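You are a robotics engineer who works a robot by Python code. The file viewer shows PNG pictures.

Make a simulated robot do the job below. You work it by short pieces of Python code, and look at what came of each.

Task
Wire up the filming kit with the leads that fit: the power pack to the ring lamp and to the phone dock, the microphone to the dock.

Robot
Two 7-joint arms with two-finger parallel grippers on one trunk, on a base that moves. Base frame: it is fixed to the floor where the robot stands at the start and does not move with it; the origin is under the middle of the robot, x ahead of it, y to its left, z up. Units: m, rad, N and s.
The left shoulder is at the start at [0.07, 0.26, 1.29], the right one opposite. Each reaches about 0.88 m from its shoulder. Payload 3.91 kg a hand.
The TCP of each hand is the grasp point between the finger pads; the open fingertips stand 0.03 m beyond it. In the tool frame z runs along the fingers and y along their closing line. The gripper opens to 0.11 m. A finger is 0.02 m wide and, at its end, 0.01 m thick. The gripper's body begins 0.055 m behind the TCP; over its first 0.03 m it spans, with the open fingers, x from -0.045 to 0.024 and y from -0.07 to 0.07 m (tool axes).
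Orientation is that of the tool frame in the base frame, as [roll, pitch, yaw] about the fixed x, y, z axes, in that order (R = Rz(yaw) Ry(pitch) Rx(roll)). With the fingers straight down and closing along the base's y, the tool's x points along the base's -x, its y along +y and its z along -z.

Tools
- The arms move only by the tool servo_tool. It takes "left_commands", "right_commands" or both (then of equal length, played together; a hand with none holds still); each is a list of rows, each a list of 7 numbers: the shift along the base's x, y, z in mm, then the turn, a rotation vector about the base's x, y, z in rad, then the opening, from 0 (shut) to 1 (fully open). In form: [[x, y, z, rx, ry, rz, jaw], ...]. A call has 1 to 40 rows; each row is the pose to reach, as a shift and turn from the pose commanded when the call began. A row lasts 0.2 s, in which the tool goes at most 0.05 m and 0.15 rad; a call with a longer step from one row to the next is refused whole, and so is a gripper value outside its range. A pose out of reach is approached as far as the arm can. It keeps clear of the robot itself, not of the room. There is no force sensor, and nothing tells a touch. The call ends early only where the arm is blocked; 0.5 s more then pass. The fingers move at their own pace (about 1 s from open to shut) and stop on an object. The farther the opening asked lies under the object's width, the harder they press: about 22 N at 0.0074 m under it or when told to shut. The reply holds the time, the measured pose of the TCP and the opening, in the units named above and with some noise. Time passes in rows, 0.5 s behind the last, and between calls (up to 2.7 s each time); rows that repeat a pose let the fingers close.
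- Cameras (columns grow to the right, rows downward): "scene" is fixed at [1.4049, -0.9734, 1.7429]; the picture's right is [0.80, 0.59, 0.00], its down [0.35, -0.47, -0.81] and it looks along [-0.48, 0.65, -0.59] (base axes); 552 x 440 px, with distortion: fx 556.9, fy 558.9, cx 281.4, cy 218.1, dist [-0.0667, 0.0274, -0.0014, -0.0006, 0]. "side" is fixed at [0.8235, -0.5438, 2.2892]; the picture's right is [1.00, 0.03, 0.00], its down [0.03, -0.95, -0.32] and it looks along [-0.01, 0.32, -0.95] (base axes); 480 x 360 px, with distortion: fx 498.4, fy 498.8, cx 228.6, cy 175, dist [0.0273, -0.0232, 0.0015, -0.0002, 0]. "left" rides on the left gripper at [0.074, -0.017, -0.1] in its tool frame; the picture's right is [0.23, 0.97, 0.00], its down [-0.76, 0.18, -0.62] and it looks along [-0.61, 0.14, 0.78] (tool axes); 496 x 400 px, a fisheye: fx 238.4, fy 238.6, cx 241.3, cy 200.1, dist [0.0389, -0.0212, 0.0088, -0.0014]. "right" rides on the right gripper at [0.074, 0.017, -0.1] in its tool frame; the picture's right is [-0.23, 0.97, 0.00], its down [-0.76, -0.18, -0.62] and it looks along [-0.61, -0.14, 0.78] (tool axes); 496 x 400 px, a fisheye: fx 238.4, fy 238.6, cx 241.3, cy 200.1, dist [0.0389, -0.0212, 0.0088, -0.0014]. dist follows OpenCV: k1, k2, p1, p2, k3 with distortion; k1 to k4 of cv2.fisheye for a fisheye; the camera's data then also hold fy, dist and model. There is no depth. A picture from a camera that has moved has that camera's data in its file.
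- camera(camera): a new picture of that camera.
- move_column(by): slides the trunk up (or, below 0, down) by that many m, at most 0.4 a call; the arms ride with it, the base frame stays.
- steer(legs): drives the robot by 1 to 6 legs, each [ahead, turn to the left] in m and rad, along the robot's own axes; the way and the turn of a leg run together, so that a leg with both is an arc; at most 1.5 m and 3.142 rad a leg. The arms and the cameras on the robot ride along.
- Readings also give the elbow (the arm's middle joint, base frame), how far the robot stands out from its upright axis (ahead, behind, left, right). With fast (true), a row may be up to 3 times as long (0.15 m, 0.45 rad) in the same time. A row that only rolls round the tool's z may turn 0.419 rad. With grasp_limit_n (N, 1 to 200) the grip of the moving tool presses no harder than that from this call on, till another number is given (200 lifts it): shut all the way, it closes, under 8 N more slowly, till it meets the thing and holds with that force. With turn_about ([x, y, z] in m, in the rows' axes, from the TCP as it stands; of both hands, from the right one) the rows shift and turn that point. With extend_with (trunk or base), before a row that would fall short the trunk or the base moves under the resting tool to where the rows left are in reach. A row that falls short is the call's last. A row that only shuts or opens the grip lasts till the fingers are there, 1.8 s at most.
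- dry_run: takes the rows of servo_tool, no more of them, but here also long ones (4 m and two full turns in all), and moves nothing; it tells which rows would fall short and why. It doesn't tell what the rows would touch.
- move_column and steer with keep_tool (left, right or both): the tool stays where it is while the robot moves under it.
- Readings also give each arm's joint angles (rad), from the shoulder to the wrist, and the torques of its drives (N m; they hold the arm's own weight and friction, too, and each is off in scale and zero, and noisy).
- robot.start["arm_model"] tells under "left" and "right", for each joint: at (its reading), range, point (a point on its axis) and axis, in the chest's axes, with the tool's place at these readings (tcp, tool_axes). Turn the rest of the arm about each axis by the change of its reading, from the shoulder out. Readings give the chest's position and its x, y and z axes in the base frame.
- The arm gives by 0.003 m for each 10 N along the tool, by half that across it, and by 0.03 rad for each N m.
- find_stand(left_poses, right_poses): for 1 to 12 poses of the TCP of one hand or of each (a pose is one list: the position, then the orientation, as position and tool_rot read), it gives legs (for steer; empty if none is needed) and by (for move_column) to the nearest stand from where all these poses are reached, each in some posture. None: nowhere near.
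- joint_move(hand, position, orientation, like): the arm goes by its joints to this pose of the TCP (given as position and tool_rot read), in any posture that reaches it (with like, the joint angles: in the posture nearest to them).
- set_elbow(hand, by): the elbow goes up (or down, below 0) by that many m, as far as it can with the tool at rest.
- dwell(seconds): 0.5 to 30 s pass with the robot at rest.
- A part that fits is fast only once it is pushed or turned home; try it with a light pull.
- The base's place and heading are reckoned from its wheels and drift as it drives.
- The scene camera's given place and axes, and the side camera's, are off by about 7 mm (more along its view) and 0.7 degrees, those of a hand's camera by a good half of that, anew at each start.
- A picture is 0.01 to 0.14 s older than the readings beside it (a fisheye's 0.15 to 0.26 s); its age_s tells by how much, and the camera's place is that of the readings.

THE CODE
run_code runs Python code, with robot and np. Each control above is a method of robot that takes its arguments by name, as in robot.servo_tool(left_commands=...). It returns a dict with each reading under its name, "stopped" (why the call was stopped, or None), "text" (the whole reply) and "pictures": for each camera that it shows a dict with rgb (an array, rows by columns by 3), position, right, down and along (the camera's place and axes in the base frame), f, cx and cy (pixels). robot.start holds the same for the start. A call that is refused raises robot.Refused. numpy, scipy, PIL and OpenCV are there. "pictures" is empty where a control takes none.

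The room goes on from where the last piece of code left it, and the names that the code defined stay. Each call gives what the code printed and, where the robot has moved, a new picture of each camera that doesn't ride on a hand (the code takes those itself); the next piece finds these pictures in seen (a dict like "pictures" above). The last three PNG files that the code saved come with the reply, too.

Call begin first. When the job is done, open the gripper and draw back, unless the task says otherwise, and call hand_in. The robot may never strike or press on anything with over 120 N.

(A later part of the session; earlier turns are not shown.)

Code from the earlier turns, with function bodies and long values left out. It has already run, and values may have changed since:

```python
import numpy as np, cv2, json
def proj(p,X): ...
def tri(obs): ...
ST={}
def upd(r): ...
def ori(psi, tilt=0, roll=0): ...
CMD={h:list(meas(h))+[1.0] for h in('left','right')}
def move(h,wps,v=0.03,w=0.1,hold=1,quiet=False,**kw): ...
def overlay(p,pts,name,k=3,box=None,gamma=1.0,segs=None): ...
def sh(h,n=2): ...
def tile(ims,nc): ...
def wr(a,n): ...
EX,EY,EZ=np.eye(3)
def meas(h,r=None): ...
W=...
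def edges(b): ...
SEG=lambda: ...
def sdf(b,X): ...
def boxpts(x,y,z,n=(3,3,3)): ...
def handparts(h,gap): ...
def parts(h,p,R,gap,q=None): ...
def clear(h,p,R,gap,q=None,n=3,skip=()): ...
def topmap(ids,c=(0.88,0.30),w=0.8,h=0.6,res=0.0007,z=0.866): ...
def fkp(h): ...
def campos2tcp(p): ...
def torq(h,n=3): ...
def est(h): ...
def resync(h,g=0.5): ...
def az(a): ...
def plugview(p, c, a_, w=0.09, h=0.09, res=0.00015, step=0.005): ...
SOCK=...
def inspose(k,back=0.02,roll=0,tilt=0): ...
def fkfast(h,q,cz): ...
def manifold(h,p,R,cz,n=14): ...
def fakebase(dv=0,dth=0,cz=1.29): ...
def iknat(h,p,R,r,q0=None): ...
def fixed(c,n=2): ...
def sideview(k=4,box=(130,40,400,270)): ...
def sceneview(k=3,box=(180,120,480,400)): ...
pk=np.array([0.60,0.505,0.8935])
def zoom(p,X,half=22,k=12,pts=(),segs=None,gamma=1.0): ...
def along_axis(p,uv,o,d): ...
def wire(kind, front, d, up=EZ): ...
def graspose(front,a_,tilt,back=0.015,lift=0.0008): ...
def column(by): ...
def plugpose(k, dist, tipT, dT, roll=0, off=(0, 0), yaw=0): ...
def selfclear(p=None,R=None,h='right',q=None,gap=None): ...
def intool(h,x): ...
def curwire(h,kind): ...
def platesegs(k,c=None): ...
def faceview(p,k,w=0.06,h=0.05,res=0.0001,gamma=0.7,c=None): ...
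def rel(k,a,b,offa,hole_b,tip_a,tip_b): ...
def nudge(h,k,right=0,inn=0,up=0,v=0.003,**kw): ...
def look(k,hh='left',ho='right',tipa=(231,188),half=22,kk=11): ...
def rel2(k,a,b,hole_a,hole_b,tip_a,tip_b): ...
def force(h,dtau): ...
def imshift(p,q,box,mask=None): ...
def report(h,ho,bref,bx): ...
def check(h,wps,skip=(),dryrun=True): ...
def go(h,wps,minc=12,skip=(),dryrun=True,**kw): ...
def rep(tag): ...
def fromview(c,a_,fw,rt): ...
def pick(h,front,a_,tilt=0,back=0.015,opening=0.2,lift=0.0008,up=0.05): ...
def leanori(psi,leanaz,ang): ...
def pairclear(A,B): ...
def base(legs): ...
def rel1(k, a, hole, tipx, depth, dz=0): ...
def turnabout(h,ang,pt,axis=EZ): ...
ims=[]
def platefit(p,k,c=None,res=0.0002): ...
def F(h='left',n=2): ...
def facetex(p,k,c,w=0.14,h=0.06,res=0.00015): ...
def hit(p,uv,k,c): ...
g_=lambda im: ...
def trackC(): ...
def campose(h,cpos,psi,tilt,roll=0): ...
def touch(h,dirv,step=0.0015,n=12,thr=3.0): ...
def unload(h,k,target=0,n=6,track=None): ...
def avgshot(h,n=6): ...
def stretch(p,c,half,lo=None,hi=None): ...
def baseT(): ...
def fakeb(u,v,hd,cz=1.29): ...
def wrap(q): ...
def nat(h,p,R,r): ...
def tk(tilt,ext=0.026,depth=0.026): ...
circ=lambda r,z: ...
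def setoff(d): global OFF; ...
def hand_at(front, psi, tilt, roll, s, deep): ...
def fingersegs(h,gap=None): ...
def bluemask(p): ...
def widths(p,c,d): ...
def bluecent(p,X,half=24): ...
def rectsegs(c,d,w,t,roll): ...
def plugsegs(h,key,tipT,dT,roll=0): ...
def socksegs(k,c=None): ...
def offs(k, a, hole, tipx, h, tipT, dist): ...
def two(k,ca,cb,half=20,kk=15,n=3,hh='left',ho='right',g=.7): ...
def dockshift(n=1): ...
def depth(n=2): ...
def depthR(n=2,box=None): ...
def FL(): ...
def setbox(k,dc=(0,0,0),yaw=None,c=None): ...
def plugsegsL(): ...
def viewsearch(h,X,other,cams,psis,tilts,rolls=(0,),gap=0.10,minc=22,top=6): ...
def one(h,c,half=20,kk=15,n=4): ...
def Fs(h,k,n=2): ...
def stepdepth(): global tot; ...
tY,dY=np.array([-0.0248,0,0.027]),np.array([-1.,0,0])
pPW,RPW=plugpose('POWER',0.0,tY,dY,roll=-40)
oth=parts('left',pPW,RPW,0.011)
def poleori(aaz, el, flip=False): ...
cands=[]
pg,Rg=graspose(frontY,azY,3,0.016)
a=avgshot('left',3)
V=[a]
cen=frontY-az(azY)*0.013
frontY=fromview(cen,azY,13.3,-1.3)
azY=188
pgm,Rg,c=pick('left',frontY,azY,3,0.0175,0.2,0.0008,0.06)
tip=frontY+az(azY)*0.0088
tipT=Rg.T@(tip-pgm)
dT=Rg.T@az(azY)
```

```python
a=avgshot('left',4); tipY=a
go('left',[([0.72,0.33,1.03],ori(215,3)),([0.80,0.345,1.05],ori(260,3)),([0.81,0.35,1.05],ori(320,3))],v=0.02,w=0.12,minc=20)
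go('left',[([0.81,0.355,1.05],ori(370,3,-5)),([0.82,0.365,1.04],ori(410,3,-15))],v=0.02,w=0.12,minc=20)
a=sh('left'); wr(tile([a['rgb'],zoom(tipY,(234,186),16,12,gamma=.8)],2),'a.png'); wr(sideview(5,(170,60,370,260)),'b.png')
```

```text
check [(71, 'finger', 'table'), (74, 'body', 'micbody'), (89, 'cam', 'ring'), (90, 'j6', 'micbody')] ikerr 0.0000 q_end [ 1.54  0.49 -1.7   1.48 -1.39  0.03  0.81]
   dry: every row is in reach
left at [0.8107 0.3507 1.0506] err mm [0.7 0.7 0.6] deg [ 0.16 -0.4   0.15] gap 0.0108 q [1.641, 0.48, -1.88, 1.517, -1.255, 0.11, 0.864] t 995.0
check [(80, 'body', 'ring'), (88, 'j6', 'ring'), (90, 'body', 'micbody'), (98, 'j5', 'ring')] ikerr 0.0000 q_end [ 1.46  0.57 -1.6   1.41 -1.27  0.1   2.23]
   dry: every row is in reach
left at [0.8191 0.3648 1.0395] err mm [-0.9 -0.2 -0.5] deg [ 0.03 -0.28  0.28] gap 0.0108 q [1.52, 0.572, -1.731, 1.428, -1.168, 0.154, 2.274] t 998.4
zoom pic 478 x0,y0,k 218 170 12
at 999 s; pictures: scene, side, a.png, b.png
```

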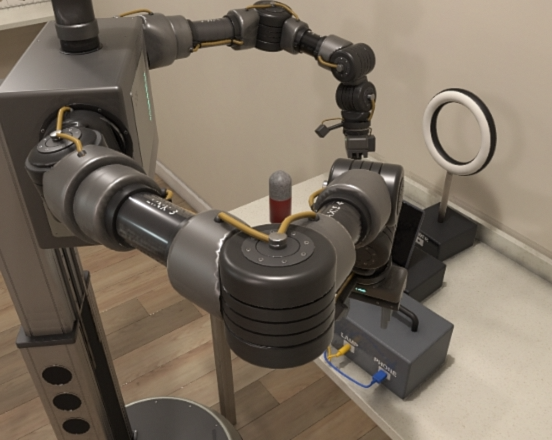

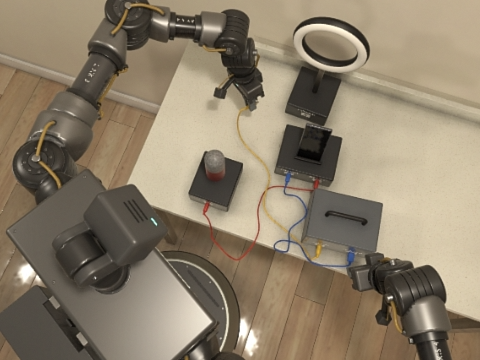

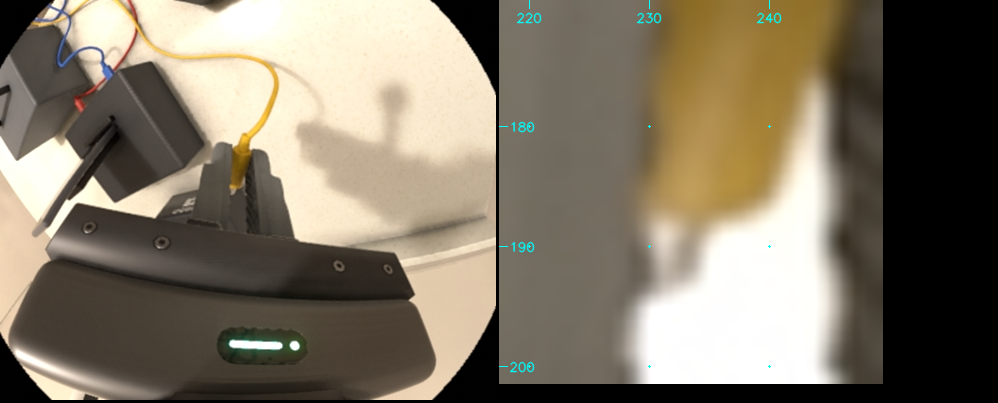

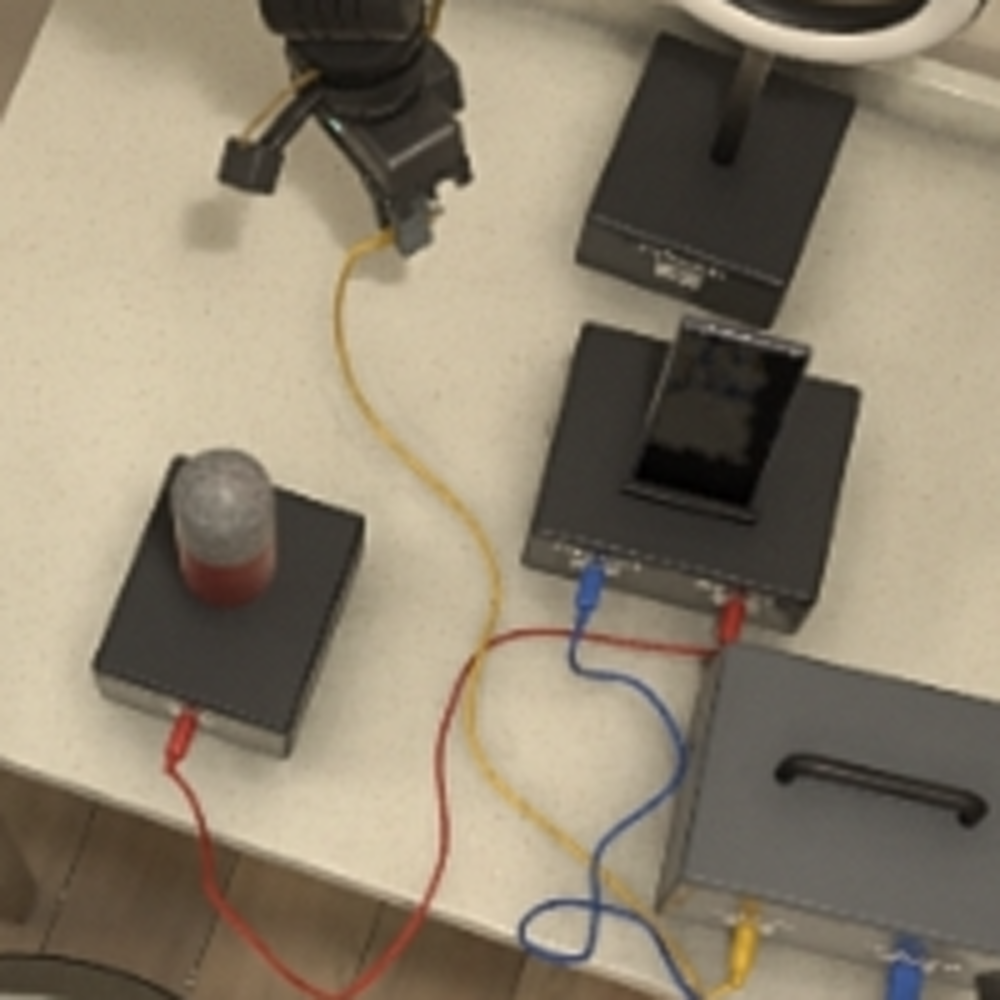

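```python
SOCK['POWER']=(np.array([0.983,0.442,0.901]),87.0)
p1,R1=plugpose('POWER',0.03,tipT,dT,roll=-40,off=(-0.125,0.06))
p2,_=plugpose('POWER',0.012,tipT,dT,roll=-40,off=(-0.09,0.005))
go('left',[([0.835,0.385,1.0],ori(435,3,-35)),(p1,R1)],v=0.015,minc=15); V=[avgshot('left',3)]
go('left',[(p2,R1)],v=0.01,minc=12); V.append(avgshot('left',3))
fits=[platefit(p_,'POWER') for p_ in V]; print(fits)
print(tri([(p_,f_[0]) for p_,f_ in zip(V,fits)]))
wr(tile([overlay(p_,[],None,3,(60,60,320,260),0.7,[e for k in ('dock','lamp') for e in edges(W[k])]+socksegs('POWER')) for p_ in V],2),'a.png')
```

```text
check [(77, 'body', 'ring'), (79, 'finger', 'dock'), (79, 'finger', 'lamp'), (89, 'finger', 'table')] ikerr 0.0000 q_end [ 1.15  0.75 -1.49  1.46 -0.68  0.01  2.63]
   dry: every row is in reach
left at [0.8376 0.3896 0.9798] err mm [-1.6 -1.6 -0.2] deg [-0.23  0.13  0.01] gap 0.0108 q [1.159, 0.75, -1.492, 1.47, -0.682, 0.007, 2.639] t 1001.1
check [(34, 'finger', 'table'), (35, 'finger', 'lamp'), (39, 'finger', 'dock'), (60, 'body', 'table')] ikerr 0.0000 q_end [ 1.11  0.58 -1.53  1.18 -0.6   0.09  2.54]
   dry: every row is in reach
left at [0.8753 0.406  0.9252] err mm [ 0.2 -1.3  0.2] deg [-0.12  0.24 -0.1 ] gap 0.0108 q [1.1, 0.585, -1.51, 1.183, -0.623, 0.079, 2.529] t 1003.2
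[(array([183.8858, 137.7521]), (np.float64(-5.2), np.float64(-1.8)), 0.95), (array([162.8396, 149.853 ]), (np.float64(-2.0), np.float64(-2.8)), 0.96)]
(array([0.9782, 0.4413, 0.8996]), [0.84, 1.04])
at 1003 s; pictures: scene, side, a.png
```

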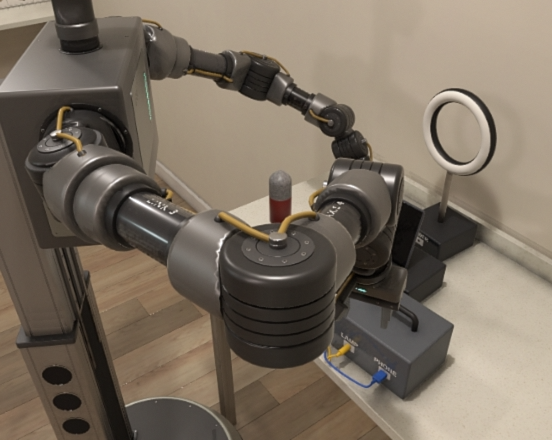

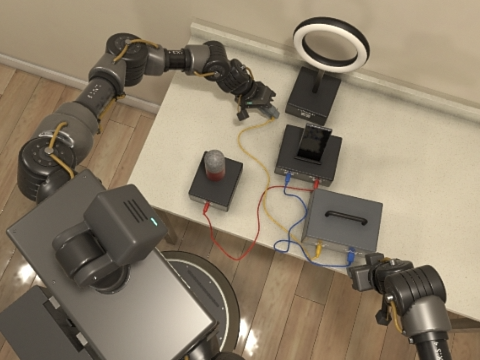

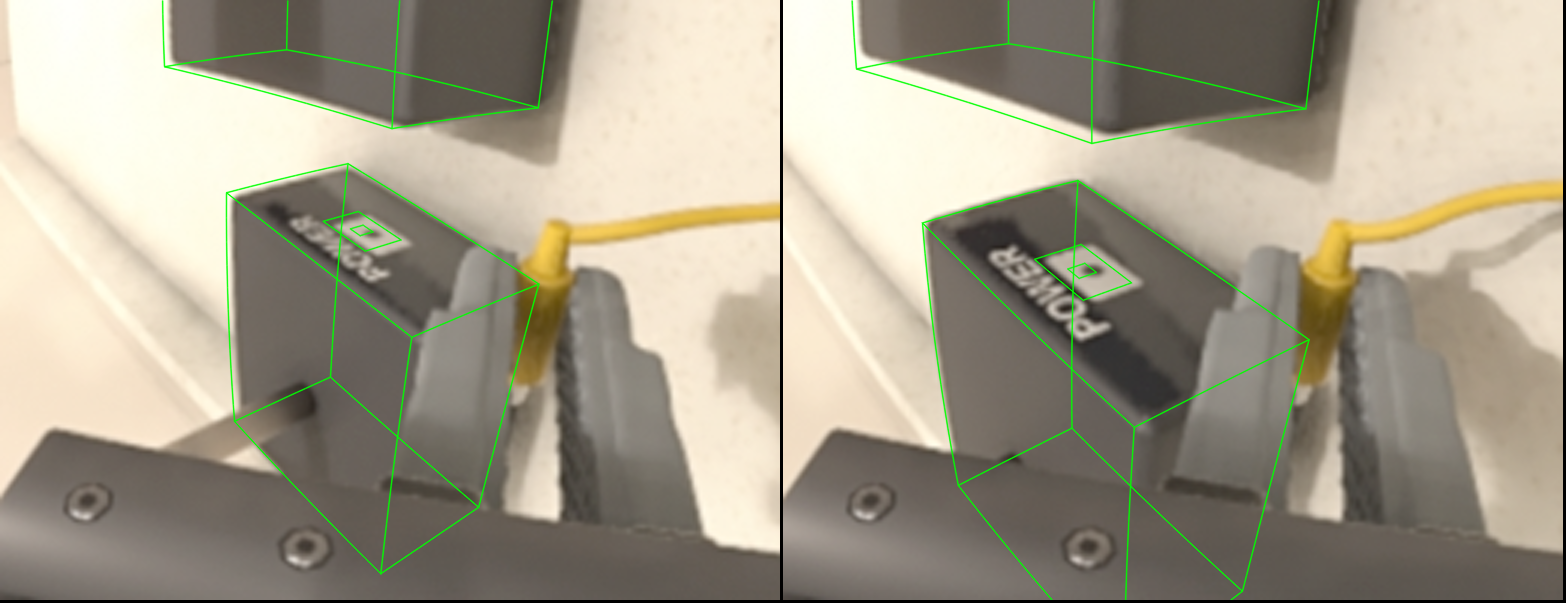

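```python
SOCK['POWER']=(np.array([0.9795,0.4415,0.900]),87.0); setbox('lamp',dc=[-0.003,-0.002,0],yaw=-3.0)
p3,_=plugpose('POWER',0.006,tipT,dT,roll=-40,off=(-0.07,0.003))
p4,_=plugpose('POWER',0.006,tipT,dT,roll=-40,off=(-0.03,0.002))
p5,_=plugpose('POWER',0.0055,tipT,dT,roll=-40)
print(check('left',[(p3,R1),(p4,),(p5,)]))
tq0=torq('left',2)
move('left',[(p3,R1),(p4,)],v=0.005); print(F()); a=avgshot('left',3); V.append(a); fits.append(platefit(a,'POWER')); print(fits[-1])
wr(overlay(a,[],None,5,(130,90,310,250),0.7,socksegs('POWER')),'a.png')
```

```text
check [(12, 'finger', 'dock'), (20, 'body', 'lamp'), (23, 'finger', 'lamp'), (28, 'finger', 'table')] ikerr 0.0000 q_end [ 1.14  0.33 -1.54  0.87 -0.62  0.14  2.52]
   dry: every row is in reach
12
left at [0.9329 0.409  0.9204] err mm [ 1.  -0.8 -0.6] deg [-0.23  0.25 -0.1 ] gap 0.0108 q [1.121, 0.421, -1.508, 0.99, -0.639, 0.101, 2.513] t 1007.1
[ 1.7  0.1 -1.7]
(array([199.6655, 178.5282]), (np.float64(-0.4), np.float64(0.2)), 0.71)
at 1008 s; pictures: scene, side, a.png
```

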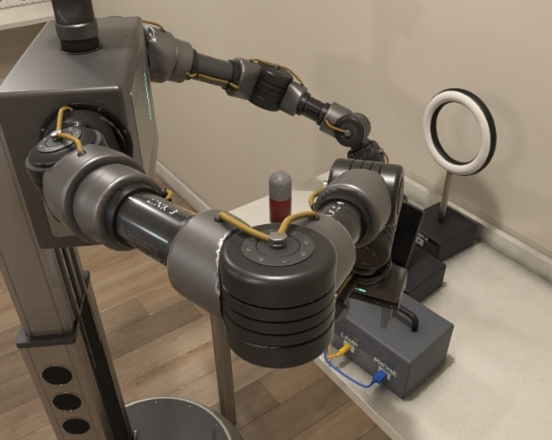

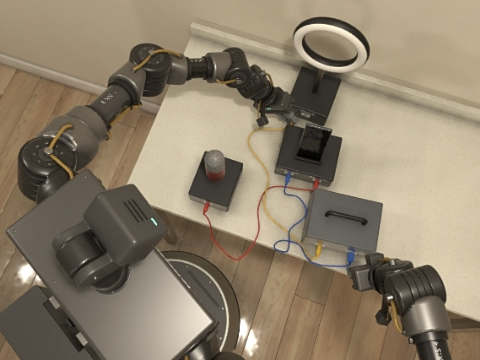

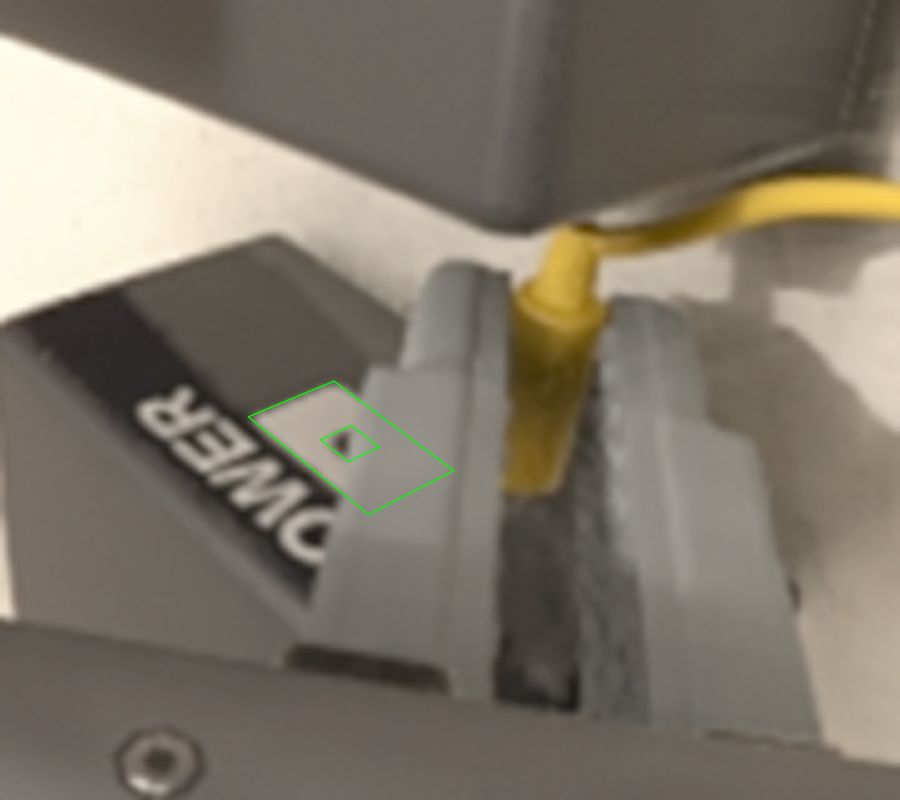

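```python
p5,_=plugpose('POWER',0.005,tipT,dT,roll=-40)
move('left',[(p5,)],v=0.004); print(F())
a=one('left',(233,194),half=18,kk=17); print(platefit(a,'POWER'),proj(a,SOCK['POWER'][0]),proj(a,est('left')+meas('left')[1]@tipT))
```

```text
left at [0.962  0.4094 0.9197] err mm [0.2 0.3 0.7] deg [-0.06  0.24 -0.1 ] gap 0.0108 q [1.15, 0.333, -1.557, 0.885, -0.62, 0.141, 2.536] t 1010.2
[ 1.8  0.5 -2. ]
zoom pic 492 x0,y0,k 215 176 17
zoom pic 492 x0,y0,k 197 158 9
(array([227.7236, 199.3812]), (np.float64(-1.0), np.float64(-0.8)), 0.53) [225.955  199.0414] [226.5353 193.1831]
at 1011 s; pictures: scene, side, a.png
```

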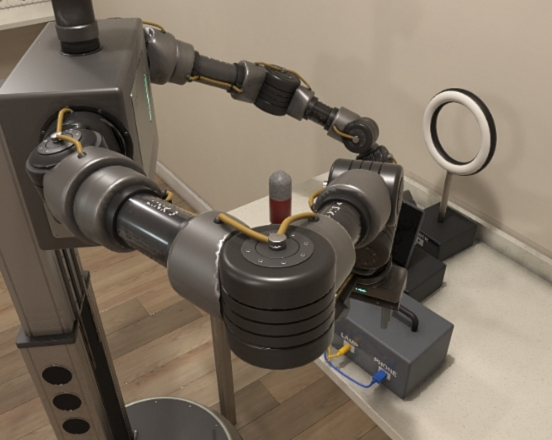

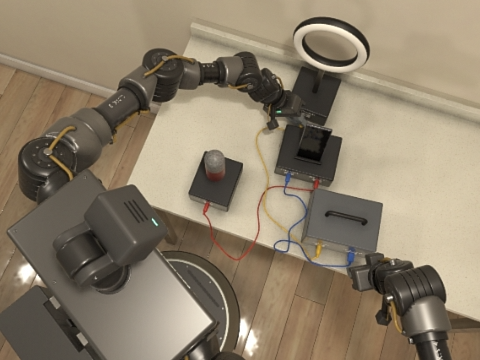

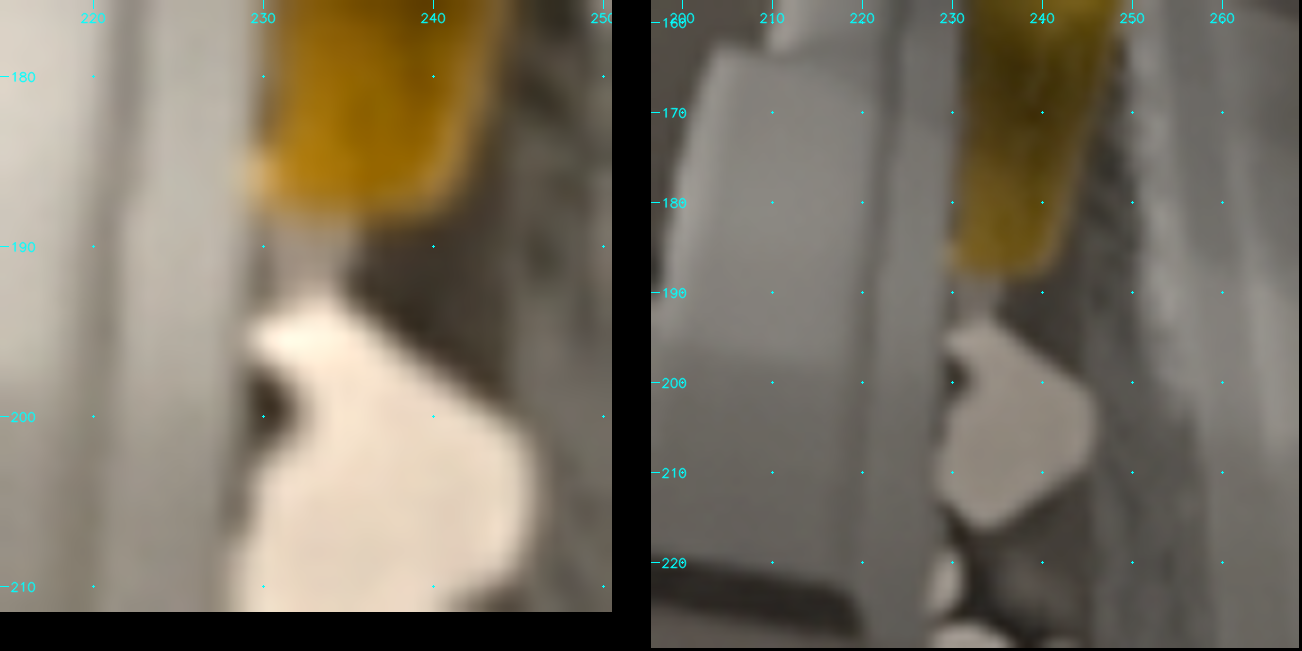

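```python
for d_ in (0.004,0.005,0.006,0.007): offs('POWER',a,(227.9,199.2),(231.2,191.7),'left',tipT,d_)
print(est('left')+meas('left')[1]@tipT)
```

```text
dist 4.0: tip-hole right 1.32 up -3.66 hole [0.9753 0.437  0.9036]
dist 5.0: tip-hole right 0.70 up -2.69 hole [0.976  0.4379 0.9026]
dist 6.0: tip-hole right 0.07 up -1.72 hole [0.9767 0.4389 0.9016]
dist 7.0: tip-hole right -0.55 up -0.74 hole [0.9774 0.4399 0.9006]
[0.9797 0.4361 0.9004]
at 1011 s; pictures: none, as the robot has not moved
```

```python
nudge('left','POWER',0.2,2.5,1.3,v=0.002); tq0=torq('left',3); s0=fixed('side')
def lampshift():
    L=[imshift(s0,fixed('side',1),(296,20,372,90))[:2] for i in range(2)]; return np.mean(L,0).round(2)
for i in range(7):
    nudge('left','POWER',0,1.1,0,v=0.002,quiet=True); f=Fs('left','POWER'); print(i,f,(fkp('left')*1000).round(1),(CMD['left'][0]*1000).round(1))
    if f[1]>3.0: break
a=one('left',(233,194),half=18,kk=17); print(platefit(a,'POWER'))
```

```text
left at [0.9618 0.4111 0.9204] err mm [-0.4 -0.5  0.1] deg [-0.23  0.07 -0.22] gap 0.0108 q [1.152, 0.332, -1.557, 0.874, -0.621, 0.148, 2.532] t 1011.9
0 [ 0.7  0.  -0.8] [962.7 410.4 919.7] [962.2 412.7 920.3]
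1 [ 0.1  0.  -0.1] [962.9 412.7 920.1] [962.3 413.8 920.3]
2 [ 0.5  0.1 -0.5] [963.  413.  919.5] [962.4 414.9 920.3]
3 [-0.3  1.3  0.1] [964.  414.7 920.1] [962.4 416.  920.3]
4 [-1.4  1.9  2. ] [962.9 414.9 919. ] [962.5 417.1 920.3]
5 [-1.7  2.   2.6] [963.  415.6 919.8] [962.5 418.2 920.3]
6 [-1.2  2.7  1.8] [963.2 416.5 920.2] [962.6 419.3 920.3]
zoom pic 496 x0,y0,k 215 176 17
zoom pic 496 x0,y0,k 197 158 9
(array([208.2338, 186.1974]), (np.float64(10.4), np.float64(10.6)), 0.31)
at 1025 s; pictures: scene, side, a.png
```

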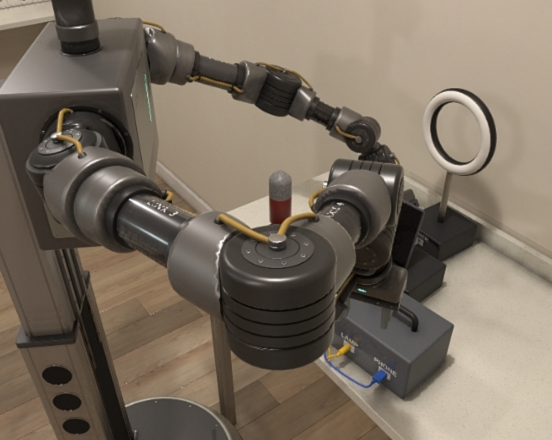

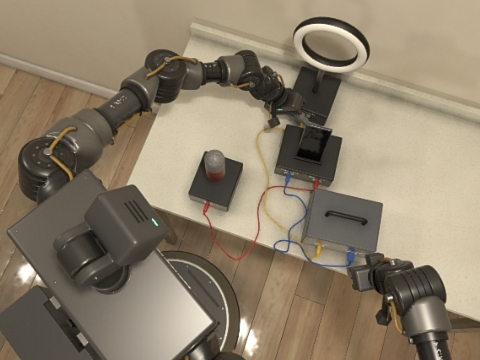

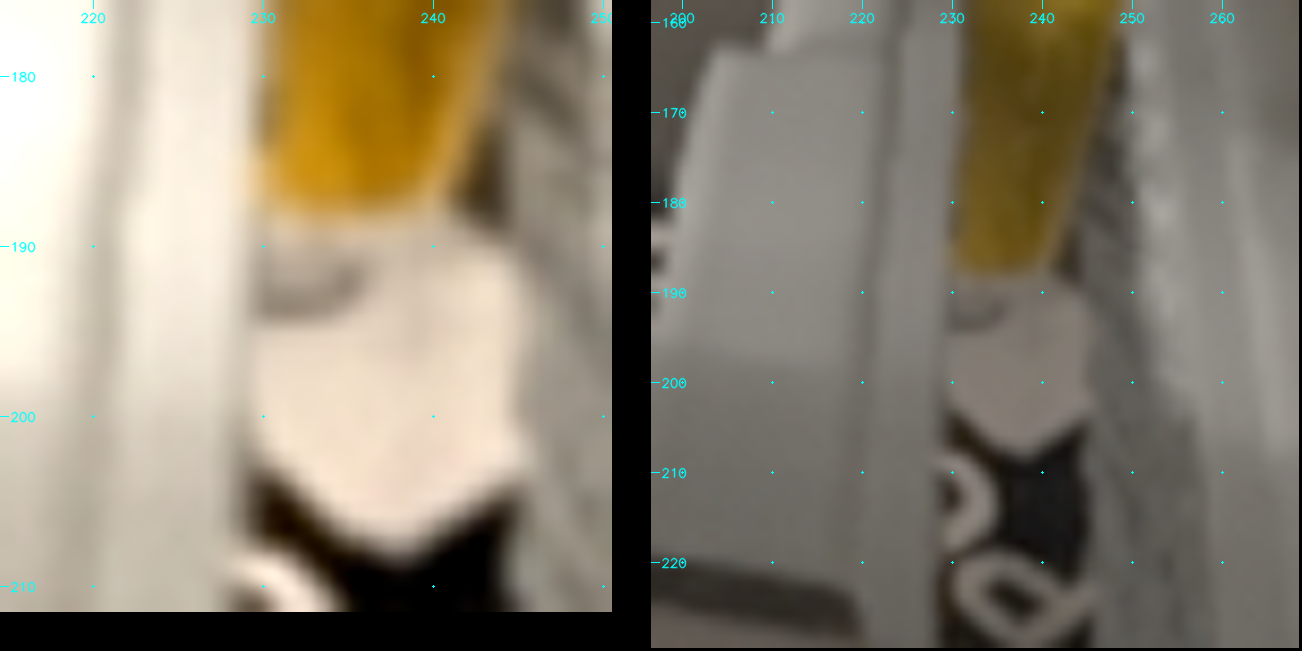

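```python
BLw=(230,197,245,228); ref=[a]; tot=np.zeros(2)
def stepdepthL():
    global tot
    a=avgshot('left',2); s=imshift(ref[0],a,BLw)[:2]; ref[0]=a
    if np.isfinite(s).all(): tot=tot+s
    return tot.round(2)
for i in range(16):
    nudge('left','POWER',float(np.clip(-f[0]*0.2,-.3,.3)),1.1,float(np.clip(-f[2]*0.12,-.3,.3)),v=0.0015,quiet=True); f=Fs('left','POWER'); ls=lampshift()
    print(i,f,(fkp('left')*1000).round(1),(CMD['left'][0]*1000).round(1),stepdepthL(),ls)
    if f[1]>14 or np.hypot(*ls)>0.7: break
a=one('left',(233,194),half=18,kk=17)
```

```text
0 [0.  3.6 1.6] [962.2 417.  919.2] [962.9 420.4 920.1] [ 0.15 -0.39] [-0.01 -0.01]
1 [-0.   4.5  2. ] [963.3 418.2 920.2] [962.9 421.5 919.9] [ 0.47 -1.45] [-0.01 -0.01]
2 [0.  5.6 0.8] [963.1 419.3 920.1] [963.  422.6 919.6] [ 0.61 -1.95] [-0.02 -0.01]
3 [ 1.7  7.2 -0. ] [962.5 419.9 920.1] [963.1 423.7 919.5] [ 0.8  -2.59] [-0.01 -0.02]
4 [ 1.2  8.2 -0.2] [962.8 420.2 920.1] [962.8 424.8 919.5] [ 0.88 -3.12] [-0.01 -0.02]
5 [2.  9.3 0.2] [963.4 420.3 920.3] [962.6 425.9 919.6] [ 1.1  -3.58] [-0.01 -0.03]
6 [ 0.7 10.1  0.7] [962.9 421.  920.4] [962.4 427.1 919.5] [ 1.16 -4.12] [-0. -0.]
7 [0.2 8.  1.1] [963.7 423.2 919.9] [962.3 428.2 919.5] [ 1.65 -7.26] [ 0.03 -0.08]
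8 [0.3 8.1 0.8] [963.1 425.3 920.6] [962.3 429.3 919.3] [ 1.77 -8.04] [ 0.  -0.1]
9 [0.4 8.6 0.8] [963.6 424.2 919.9] [962.3 430.4 919.2] [ 1.92 -8.8 ] [ 0.02 -0.1 ]
10 [ 1.3 10.1  0. ] [962.4 426.6 920.1] [962.3 431.5 919.1] [ 1.98 -8.82] [ 0.1  -0.41]
11 [-0.1  9.6  1.5] [963.1 425.7 920.3] [962.1 432.6 919.1] [ 1.99 -8.77] [ 0.17 -0.78]
zoom pic 524 x0,y0,k 215 176 17
zoom pic 524 x0,y0,k 197 158 9
at 1043 s; pictures: scene, side, a.png
```

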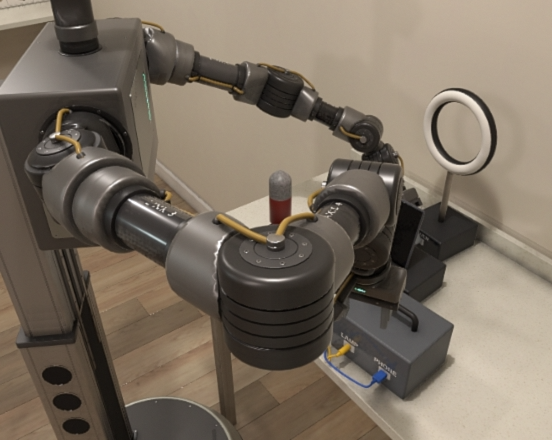

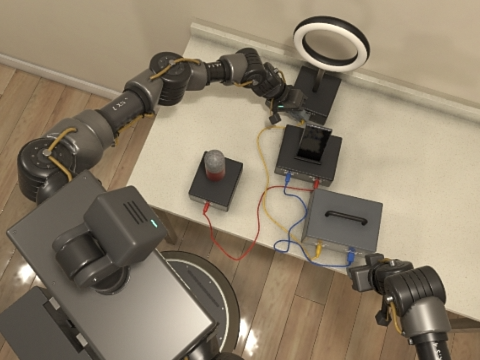

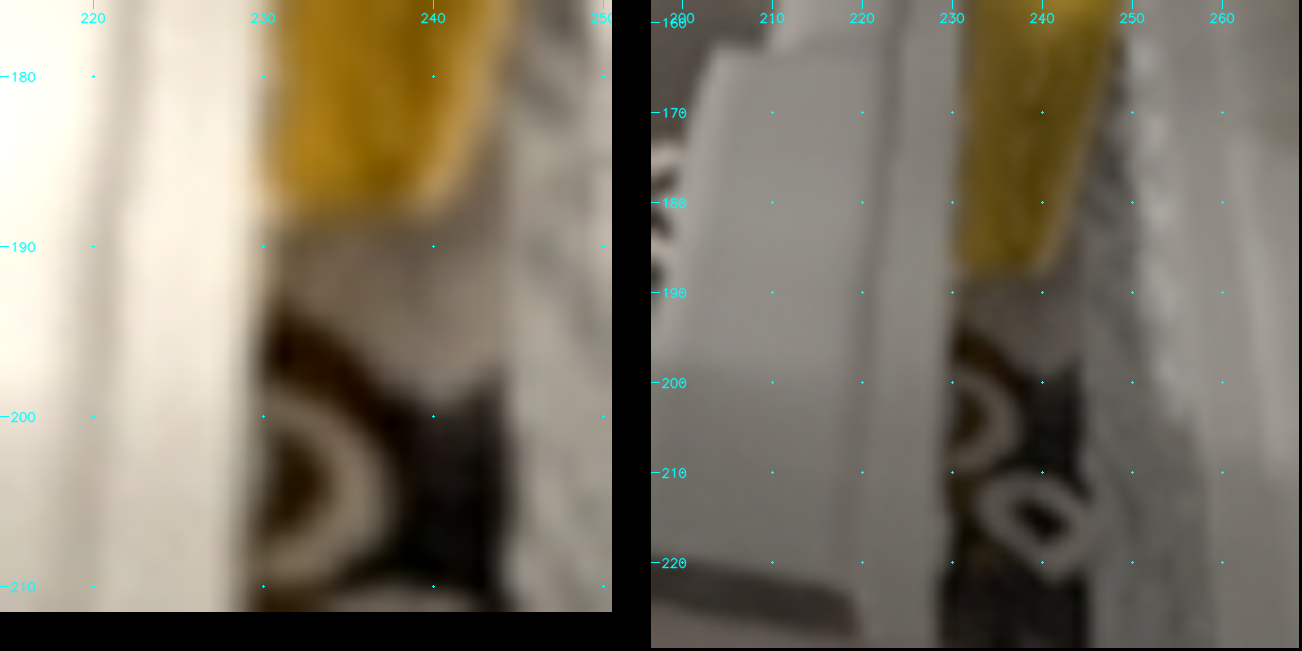

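```python
unload('left','POWER',0.3,n=8); print(stepdepthL())
for i in range(5):
    nudge('left','POWER',0,-0.9,0,v=0.002,quiet=True); f=Fs('left','POWER'); print('pull',f,stepdepthL())
    if f[1]<-3.8: break
nudge('left','POWER',0,6.5,0,v=0.002,quiet=True); f=Fs('left','POWER'); print(f,stepdepthL())
for i in range(4):
    if f[1]>7.5: break
    nudge('left','POWER',0,1.0,0,v=0.002,quiet=True); f=Fs('left','POWER'); print(f,stepdepthL())
unload('left','POWER',0.3,n=8); print(stepdepthL(),lampshift())
move('left',[(None,None,0.2)],hold=4)
a=avgshot('left',3)
p,R,_=CMD['left']; print(check('left',[(p-R[:,2]*0.03,),(p-R[:,2]*0.07,)]))
move('left',[(p-R[:,2]*0.03,),(p-R[:,2]*0.07,)],v=0.008)
a2=avgshot('left',3)
wr(tile([zoom(a,(238,176),36,8,gamma=.7),zoom(a2,SOCK['POWER'][0]-az(87)*0.015,36,8,gamma=.7)],2),'a.png')
```

```text
force now [-2.6  0.4 -1.9]
[ 1.78 -8.37]
pull [-3.8 -1.6 -1.5] [ 1.73 -8.33]
pull [-2.6 -2.3 -2. ] [ 1.75 -8.26]
pull [-2.7 -4.7 -0.5] [ 1.79 -8.14]
[-1.1  6.2 -1.2] [ 1.86 -8.68]
[-0.5  7.8 -0.5] [ 1.94 -8.73]
force now [-3.1 -0.3 -0.4]
[ 1.83 -8.39] [ 0.16 -0.81]
left at [0.9628 0.4258 0.9197] err mm [ 1.  -2.   0.6] deg [-0.35  0.08  0.18] gap 0.0219 q [1.162, 0.29, -1.557, 0.75, -0.637, 0.216, 2.494] t 1065.8
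check [(4, 'finger', 'lamp'), (29, 'j6', 'ring'), (31, 'finger', 'dock'), (32, 'body', 'ring')] ikerr 0.0000 q_end [ 1.2   0.5  -1.5   1.11 -0.71  0.1   2.57]
   dry: every row is in reach
4
left at [0.9183 0.4237 0.9735] err mm [ 1.5 -2.8  0.8] deg [-0.35  0.19  0.3 ] gap 0.0219 q [1.208, 0.499, -1.506, 1.101, -0.707, 0.103, 2.583] t 1068.0
zoom pic 541 x0,y0,k 202 140 8
zoom pic 544 x0,y0,k 201 87 8
at 1068 s; pictures: scene, side, a.png
```

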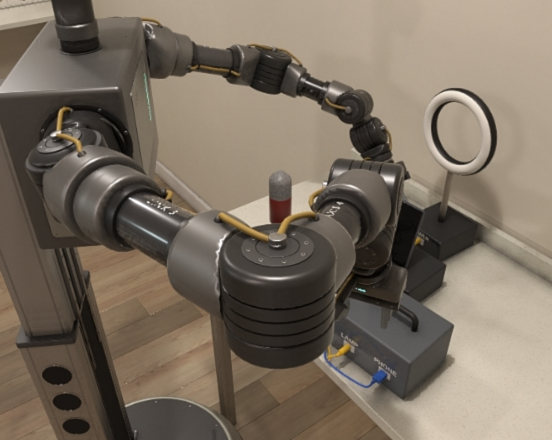

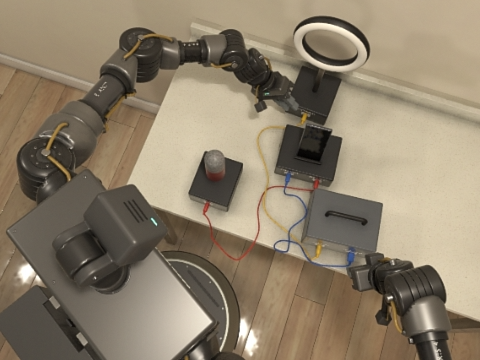

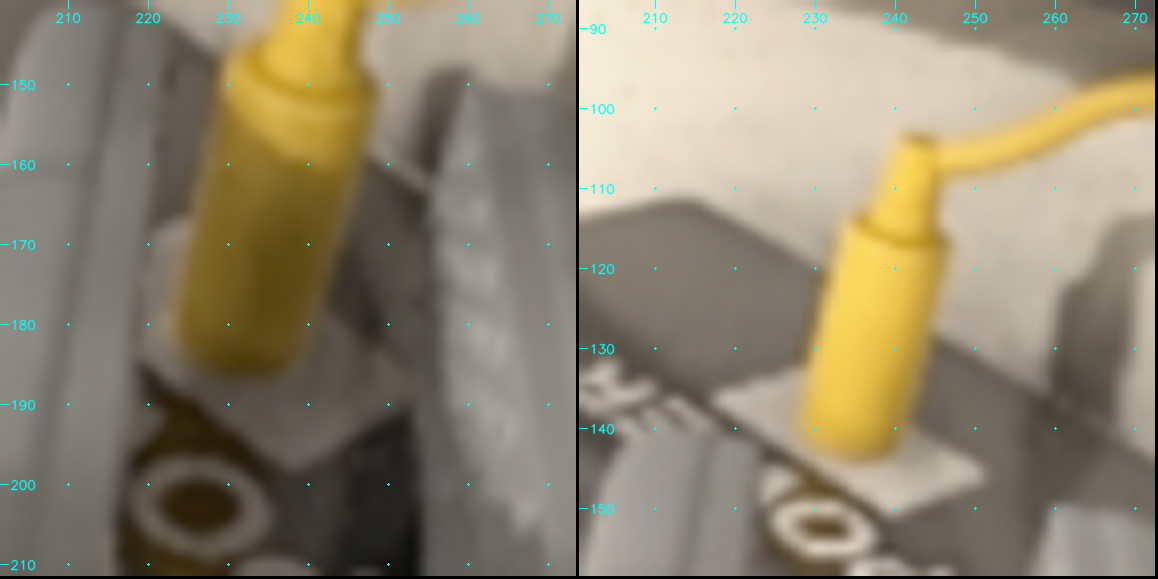

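```python
p,R=campose('left',[0.775,0.425,1.02],365,28)
go('left',[([0.86,0.41,1.03],ori(430,5,-30),0.9),(p+[0,0,0.05],ori(385,20,-5)),(p,R)],v=0.02,minc=15)
pw=avgshot('left',4)
go('left',[([0.80,0.40,1.10],ori(365,10)),([0.74,0.36,1.2],ori(340,0))],v=0.03,minc=20)
p,R=campose('right',[1.17,0.055,1.16],180,-8)
go('right',[(p+[0,0,0.04],R,1.0),(p,R)],v=0.03,minc=15); pk=avgshot('right',4)
p,R=campose('right',[1.05,0.20,1.15],185,-8)
go('right',[(CMD['right'][0]+[0,0,0.06],),(p+[0,0,0.06],R,0.6),(p,R)],v=0.02,minc=15); dk=avgshot('right',4)
p,R=campose('right',[1.0,0.055,1.04],180,25)
go('right',[(CMD['right'][0]+[0,-0.05,0.03],),(p+[0,0,0.04],R,0.6),(p,R)],v=0.02,minc=15); mc=avgshot('right',4)
ims=[zoom(pw,SOCK['POWER'][0]-az(87)*0.012,26,9,gamma=.75),zoom(pk,SOCK['LAMP'][0]-az(95)*0.012,26,9,gamma=.75),zoom(pk,SOCK['PHONE'][0]-az(95)*0.012,26,9,gamma=.75),
 zoom(dk,np.array([0.992,0.236,0.902]),26,9,gamma=.75),zoom(dk,SOCK['SOUND'][0]+[0.008,-0.014,0],26,9,gamma=.75),zoom(mc,SOCK['OUT'][0]-az(90)*0.012,26,9,gamma=.75)]
wr(tile(ims,3),'a.png'); wr(tile([pw['rgb'],pk['rgb'],dk['rgb'],mc['rgb']],2),'b.png')
```

```text
check [(5, 'body', 'ring'), (23, 'finger', 'lamp'), (25, 'j6', 'ring'), (31, 'finger', 'dock')] ikerr 0.0000 q_end [ 1.43  0.42 -1.99  1.03 -0.61  0.25  1.37]
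   dry: every row is in reach
Traceback (most recent call last):
  File "code188", line 3, in <module>
    go('left',[([0.86,0.41,1.03],ori(430,5,-30),0.9),(p+[0,0,0.05],ori(385,20,-5)),(p,R)],v=0.02,minc=15)
    ~~^^^^^^^^^^^^^^^^^^^^^^^^^^^^^^^^^^^^^^^^^^^^^^^^^^^^^^^^^^^^^^^^^^^^^^^^^^^^^^^^^^^^^^^^^^^^^^^^^^^
  File "code75", line 15, in go
    if c_<minc: raise RuntimeError('not moved: clearance %s'%c_)
                ^^^^^^^^^^^^^^^^^^^^^^^^^^^^^^^^^^^^^^^^^^^^^^^^
RuntimeError: not moved: clearance 5
at 1068 s; pictures: scene, side
```

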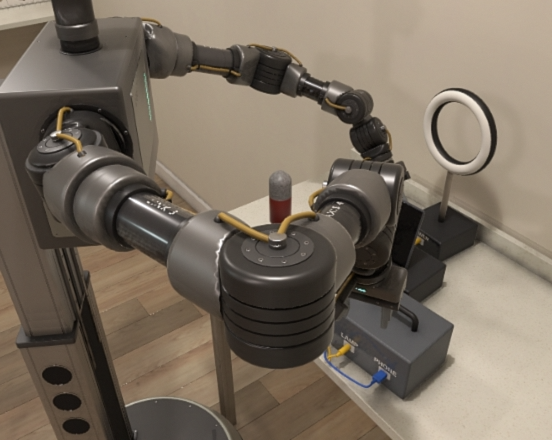

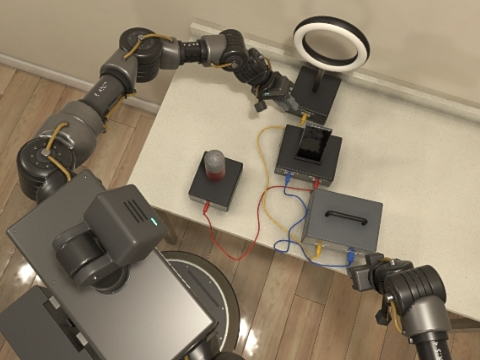

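```python
p,R=campose('left',[0.735,0.415,1.02],365,28)
go('left',[([0.85,0.405,1.01],None,0.2),([0.79,0.39,1.02],ori(420,10,-25),0.9),(p+[-0.02,0,0.03],ori(385,20,-5)),(p,R)],v=0.02,minc=15)
pw=avgshot('left',4)
go('left',[([0.76,0.39,1.10],ori(365,10)),([0.72,0.36,1.2],ori(340,0))],v=0.03,minc=20)
p,R=campose('right',[1.17,0.055,1.16],180,-8)
go('right',[(p+[0,0,0.04],R,1.0),(p,R)],v=0.03,minc=15); pk=avgshot('right',4)
p,R=campose('right',[1.05,0.20,1.15],185,-8)
go('right',[(CMD['right'][0]+[0,0,0.06],),(p+[0,0,0.06],R,0.6),(p,R)],v=0.02,minc=15); dk=avgshot('right',4)
p,R=campose('right',[1.0,0.055,1.04],180,25)
go('right',[(CMD['right'][0]+[0,-0.05,0.03],),(p+[0,0,0.04],R,0.6),(p,R)],v=0.02,minc=15); mc=avgshot('right',4)
ims=[zoom(pw,SOCK['POWER'][0]-az(87)*0.012,26,9,gamma=.75),zoom(pk,SOCK['LAMP'][0]-az(95)*0.012,26,9,gamma=.75),zoom(pk,SOCK['PHONE'][0]-az(95)*0.012,26,9,gamma=.75),
 zoom(dk,np.array([0.992,0.236,0.902]),26,9,gamma=.75),zoom(dk,SOCK['SOUND'][0]+[0.008,-0.014,0],26,9,gamma=.75),zoom(mc,SOCK['OUT'][0]-az(90)*0.012,26,9,gamma=.75)]
wr(tile(ims,3),'a.png'); wr(tile([pw['rgb'],pk['rgb'],dk['rgb'],mc['rgb']],2),'b.png')
```

```text
check [(25, 'finger', 'lamp'), (38, 'body', 'ring'), (46, 'finger', 'dock'), (65, 'flange', 'ring')] ikerr 0.0000 q_end [ 1.4   0.56 -1.89  1.19 -0.67  0.16  1.3 ]
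   dry: every row is in reach
left at [0.8449 0.4406 0.9654] err mm [-0.5 -1.1 -1. ] deg [ 0.13 -0.01 -0.06] gap 0.0989 q [1.393, 0.565, -1.855, 1.192, -0.695, 0.141, 1.286] t 1072.6
check [(54, 'body', 'ring'), (72, 'finger', 'lamp'), (80, 'finger', 'dock'), (85, 'flange', 'ring')] ikerr 0.0000 q_end [ 1.99  0.67 -1.92  1.74 -1.44  0.31  1.2 ]
   dry: every row is in reach
left at [0.7215 0.3589 1.1994] err mm [ 1.5 -1.1 -0.6] deg [0.2  0.11 0.01] gap 0.0989 q [2.084, 0.641, -2.08, 1.765, -1.312, 0.36, 1.237] t 1075.3
check [(16, 'finger', 'handle'), (51, 'finger', 'pack'), (100, 'body', 'handle'), (131, 'body', 'pack')] ikerr 0.0000 q_end [ 1.7   0.34 -1.97  1.94 -1.32 -0.08  1.06]
   dry: every row is in reach
right at [1.1091 0.0711 1.0534] err mm [-1.6 -0.9  2.7] deg [-0.15 -0.02 -0.27] gap 0.11 q [1.777, 0.307, -2.079, 1.955, -1.21, -0.04, 1.087] t 1078.7
check [(35, 'finger', 'handle'), (48, 'finger', 'phone'), (50, 'body', 'phone'), (71, 'finger', 'pack')] ikerr 0.0000 q_end [ 1.72 -0.17 -2.09  1.34 -1.18  0.18  0.9 ]
   dry: every row is in reach
right at [0.9896 0.2102 1.0407] err mm [ 0.3 -1.5  0. ] deg [-0.16  0.14  0.  ] gap 0.0664 q [1.717, -0.171, -2.114, 1.34, -1.159, 0.185, 0.911] t 1082.5
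check [(33, 'finger', 'mic'), (51, 'finger', 'micbody'), (54, 'body', 'micbody'), (67, 'finger', 'phone')] ikerr 0.0000 q_end [ 1.43  0.18 -1.94  1.88 -0.83 -0.06  1.1 ]
   dry: every row is in reach
right at [0.8907 0.0702 0.9787] err mm [ 0.  -1.8 -1.9] deg [ 0.03 -0.08  0.14] gap 0.0664 q [1.419, 0.183, -1.936, 1.878, -0.841, -0.068, 1.093] t 1085.7
zoom pic 548 x0,y0,k 176 155 9
zoom pic 552 x0,y0,k 221 81 9
zoom pic 552 x0,y0,k 194 3 9
zoom pic 556 x0,y0,k 191 103 9
zoom pic 556 x0,y0,k 173 29 9
zoom pic 560 x0,y0,k 221 143 9
at 1086 s; pictures: scene, side, a.png, b.png
```

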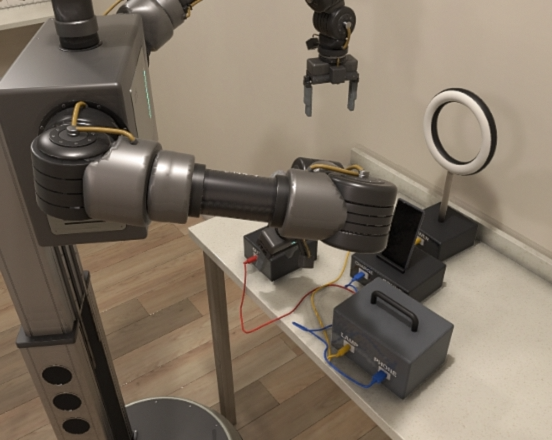

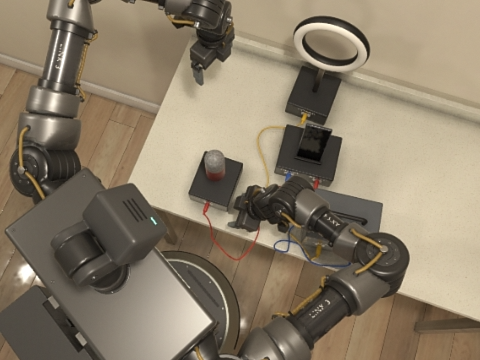

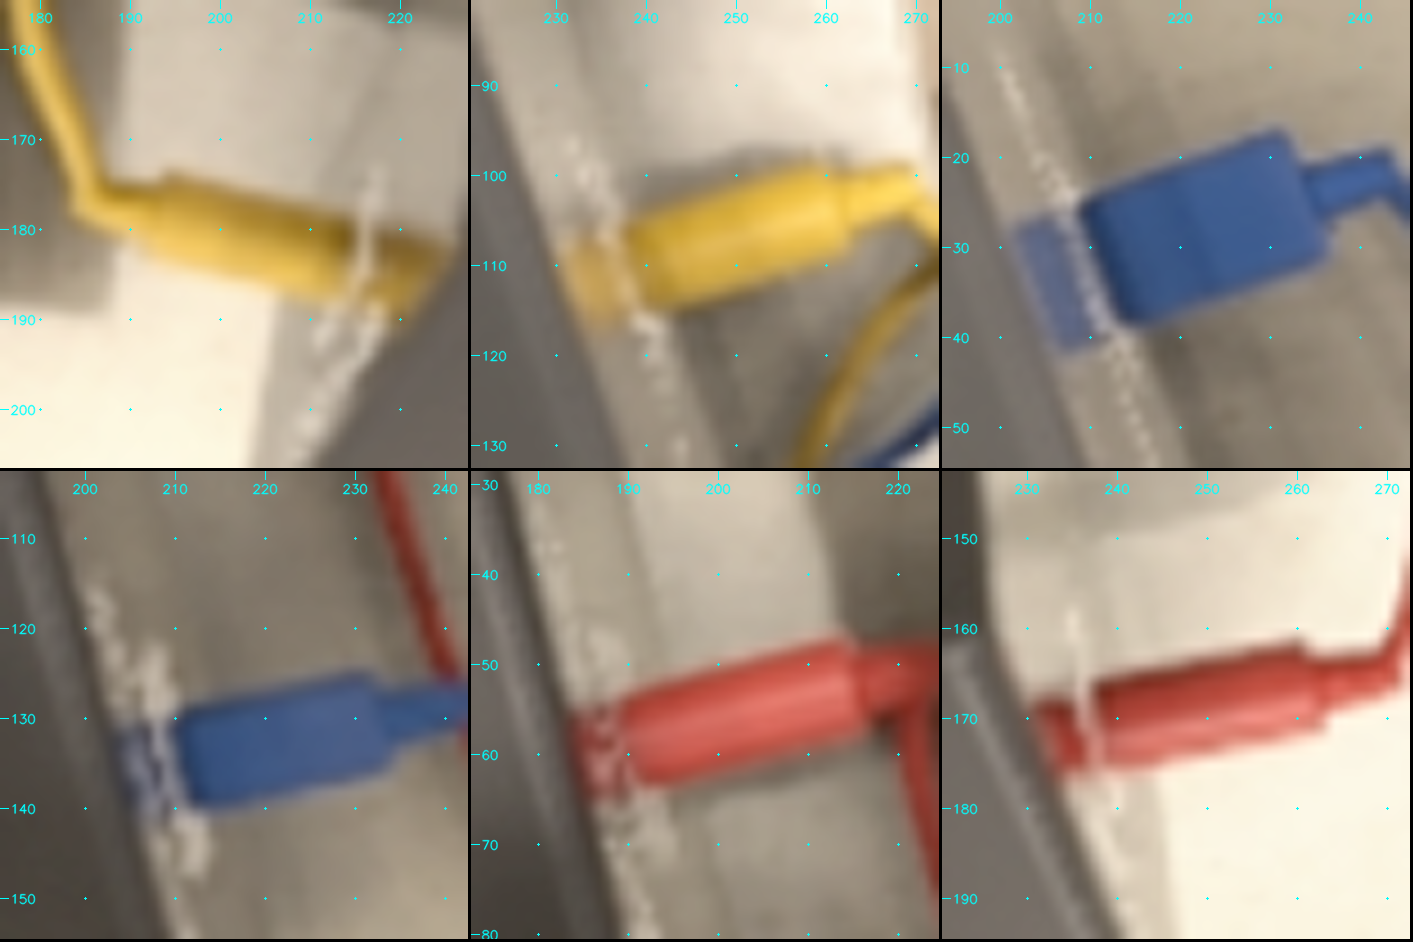

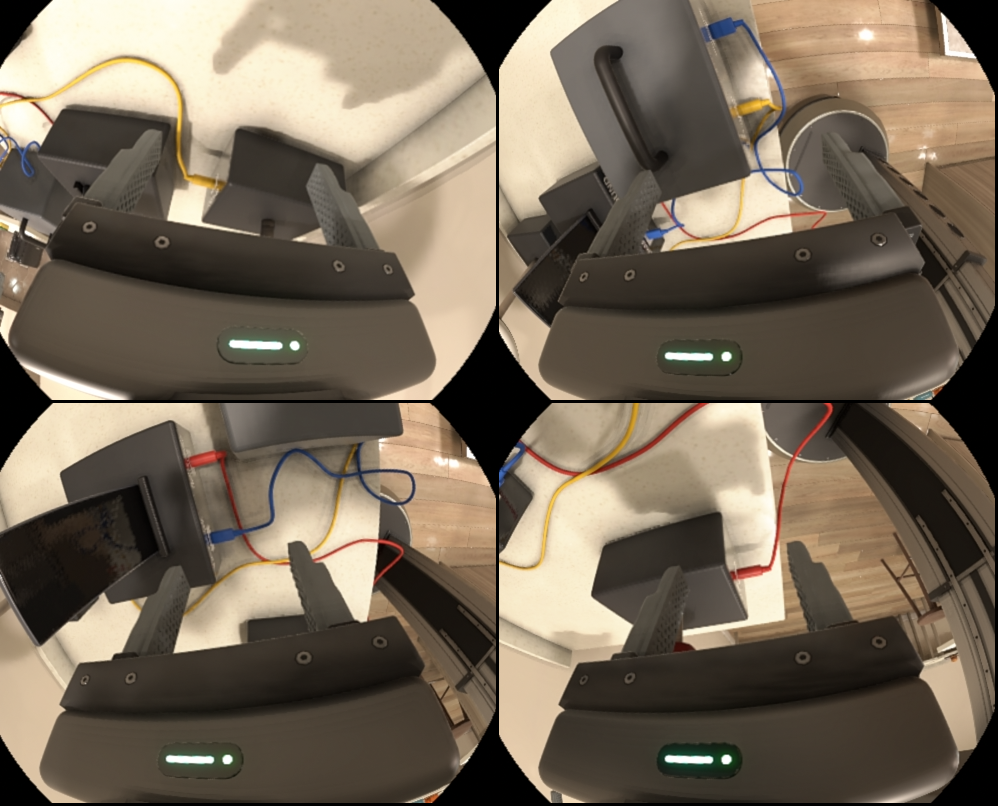

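```python
go('right',[([0.95,0.06,1.10],ori(180,15)),([1.12,-0.02,1.20],ori(170,10),1.0),([1.25,-0.15,1.22],)],v=0.03,minc=25)
go('left',[([0.64,0.33,1.24],ori(280,0),1.0),([0.50,0.28,1.24],ori(220,0))],v=0.03,minc=25)
upd(robot.dwell(seconds=5))
s=fixed('side'); st=robot.start['pictures']['side']
box=(170,10,400,290)
wr(tile([overlay(st,[],None,3,box),overlay(s,[],None,3,box)],2),'a.png')
print(ST['left_finger_gap'],ST['right_finger_gap'],meas('left')[0],meas('right')[0])
```

```text
check [(52, 'finger', 'mic'), (60, 'finger', 'micbody'), (61, 'body', 'micbody'), (90, 'cam', 'pack')] ikerr 0.0000 q_end [ 2.37  1.23 -2.11  2.29 -1.47  0.47  0.68]
   dry: every row is in reach
right at [ 1.2513 -0.1509  1.2195] err mm [ 1.3 -0.9 -0.5] deg [ 0.2  -0.01  0.03] gap 0.1099 q [2.426, 1.225, -2.178, 2.286, -1.44, 0.473, 0.679] t 1090.4
check [(150, 'body', 'ring'), (151, 'finger', 'micbody'), (161, 'finger', 'ring'), (180, 'body', 'micbody')] ikerr 0.0000 q_end [ 2.73  1.16 -2.51  2.26 -1.47  0.4  -1.01]
   dry: every row is in reach
left at [0.5017 0.2801 1.2406] err mm [1.7 0.1 0.6] deg [-0.17 -0.21 -0.14] gap 0.1096 q [2.721, 1.162, -2.503, 2.258, -1.461, 0.403, -1.007] t 1095.7
0.1096 0.1099 [0.5015 0.2806 1.2407] [ 1.2507 -0.1506  1.2204]
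at 1101 s; pictures: scene, side, a.png
```

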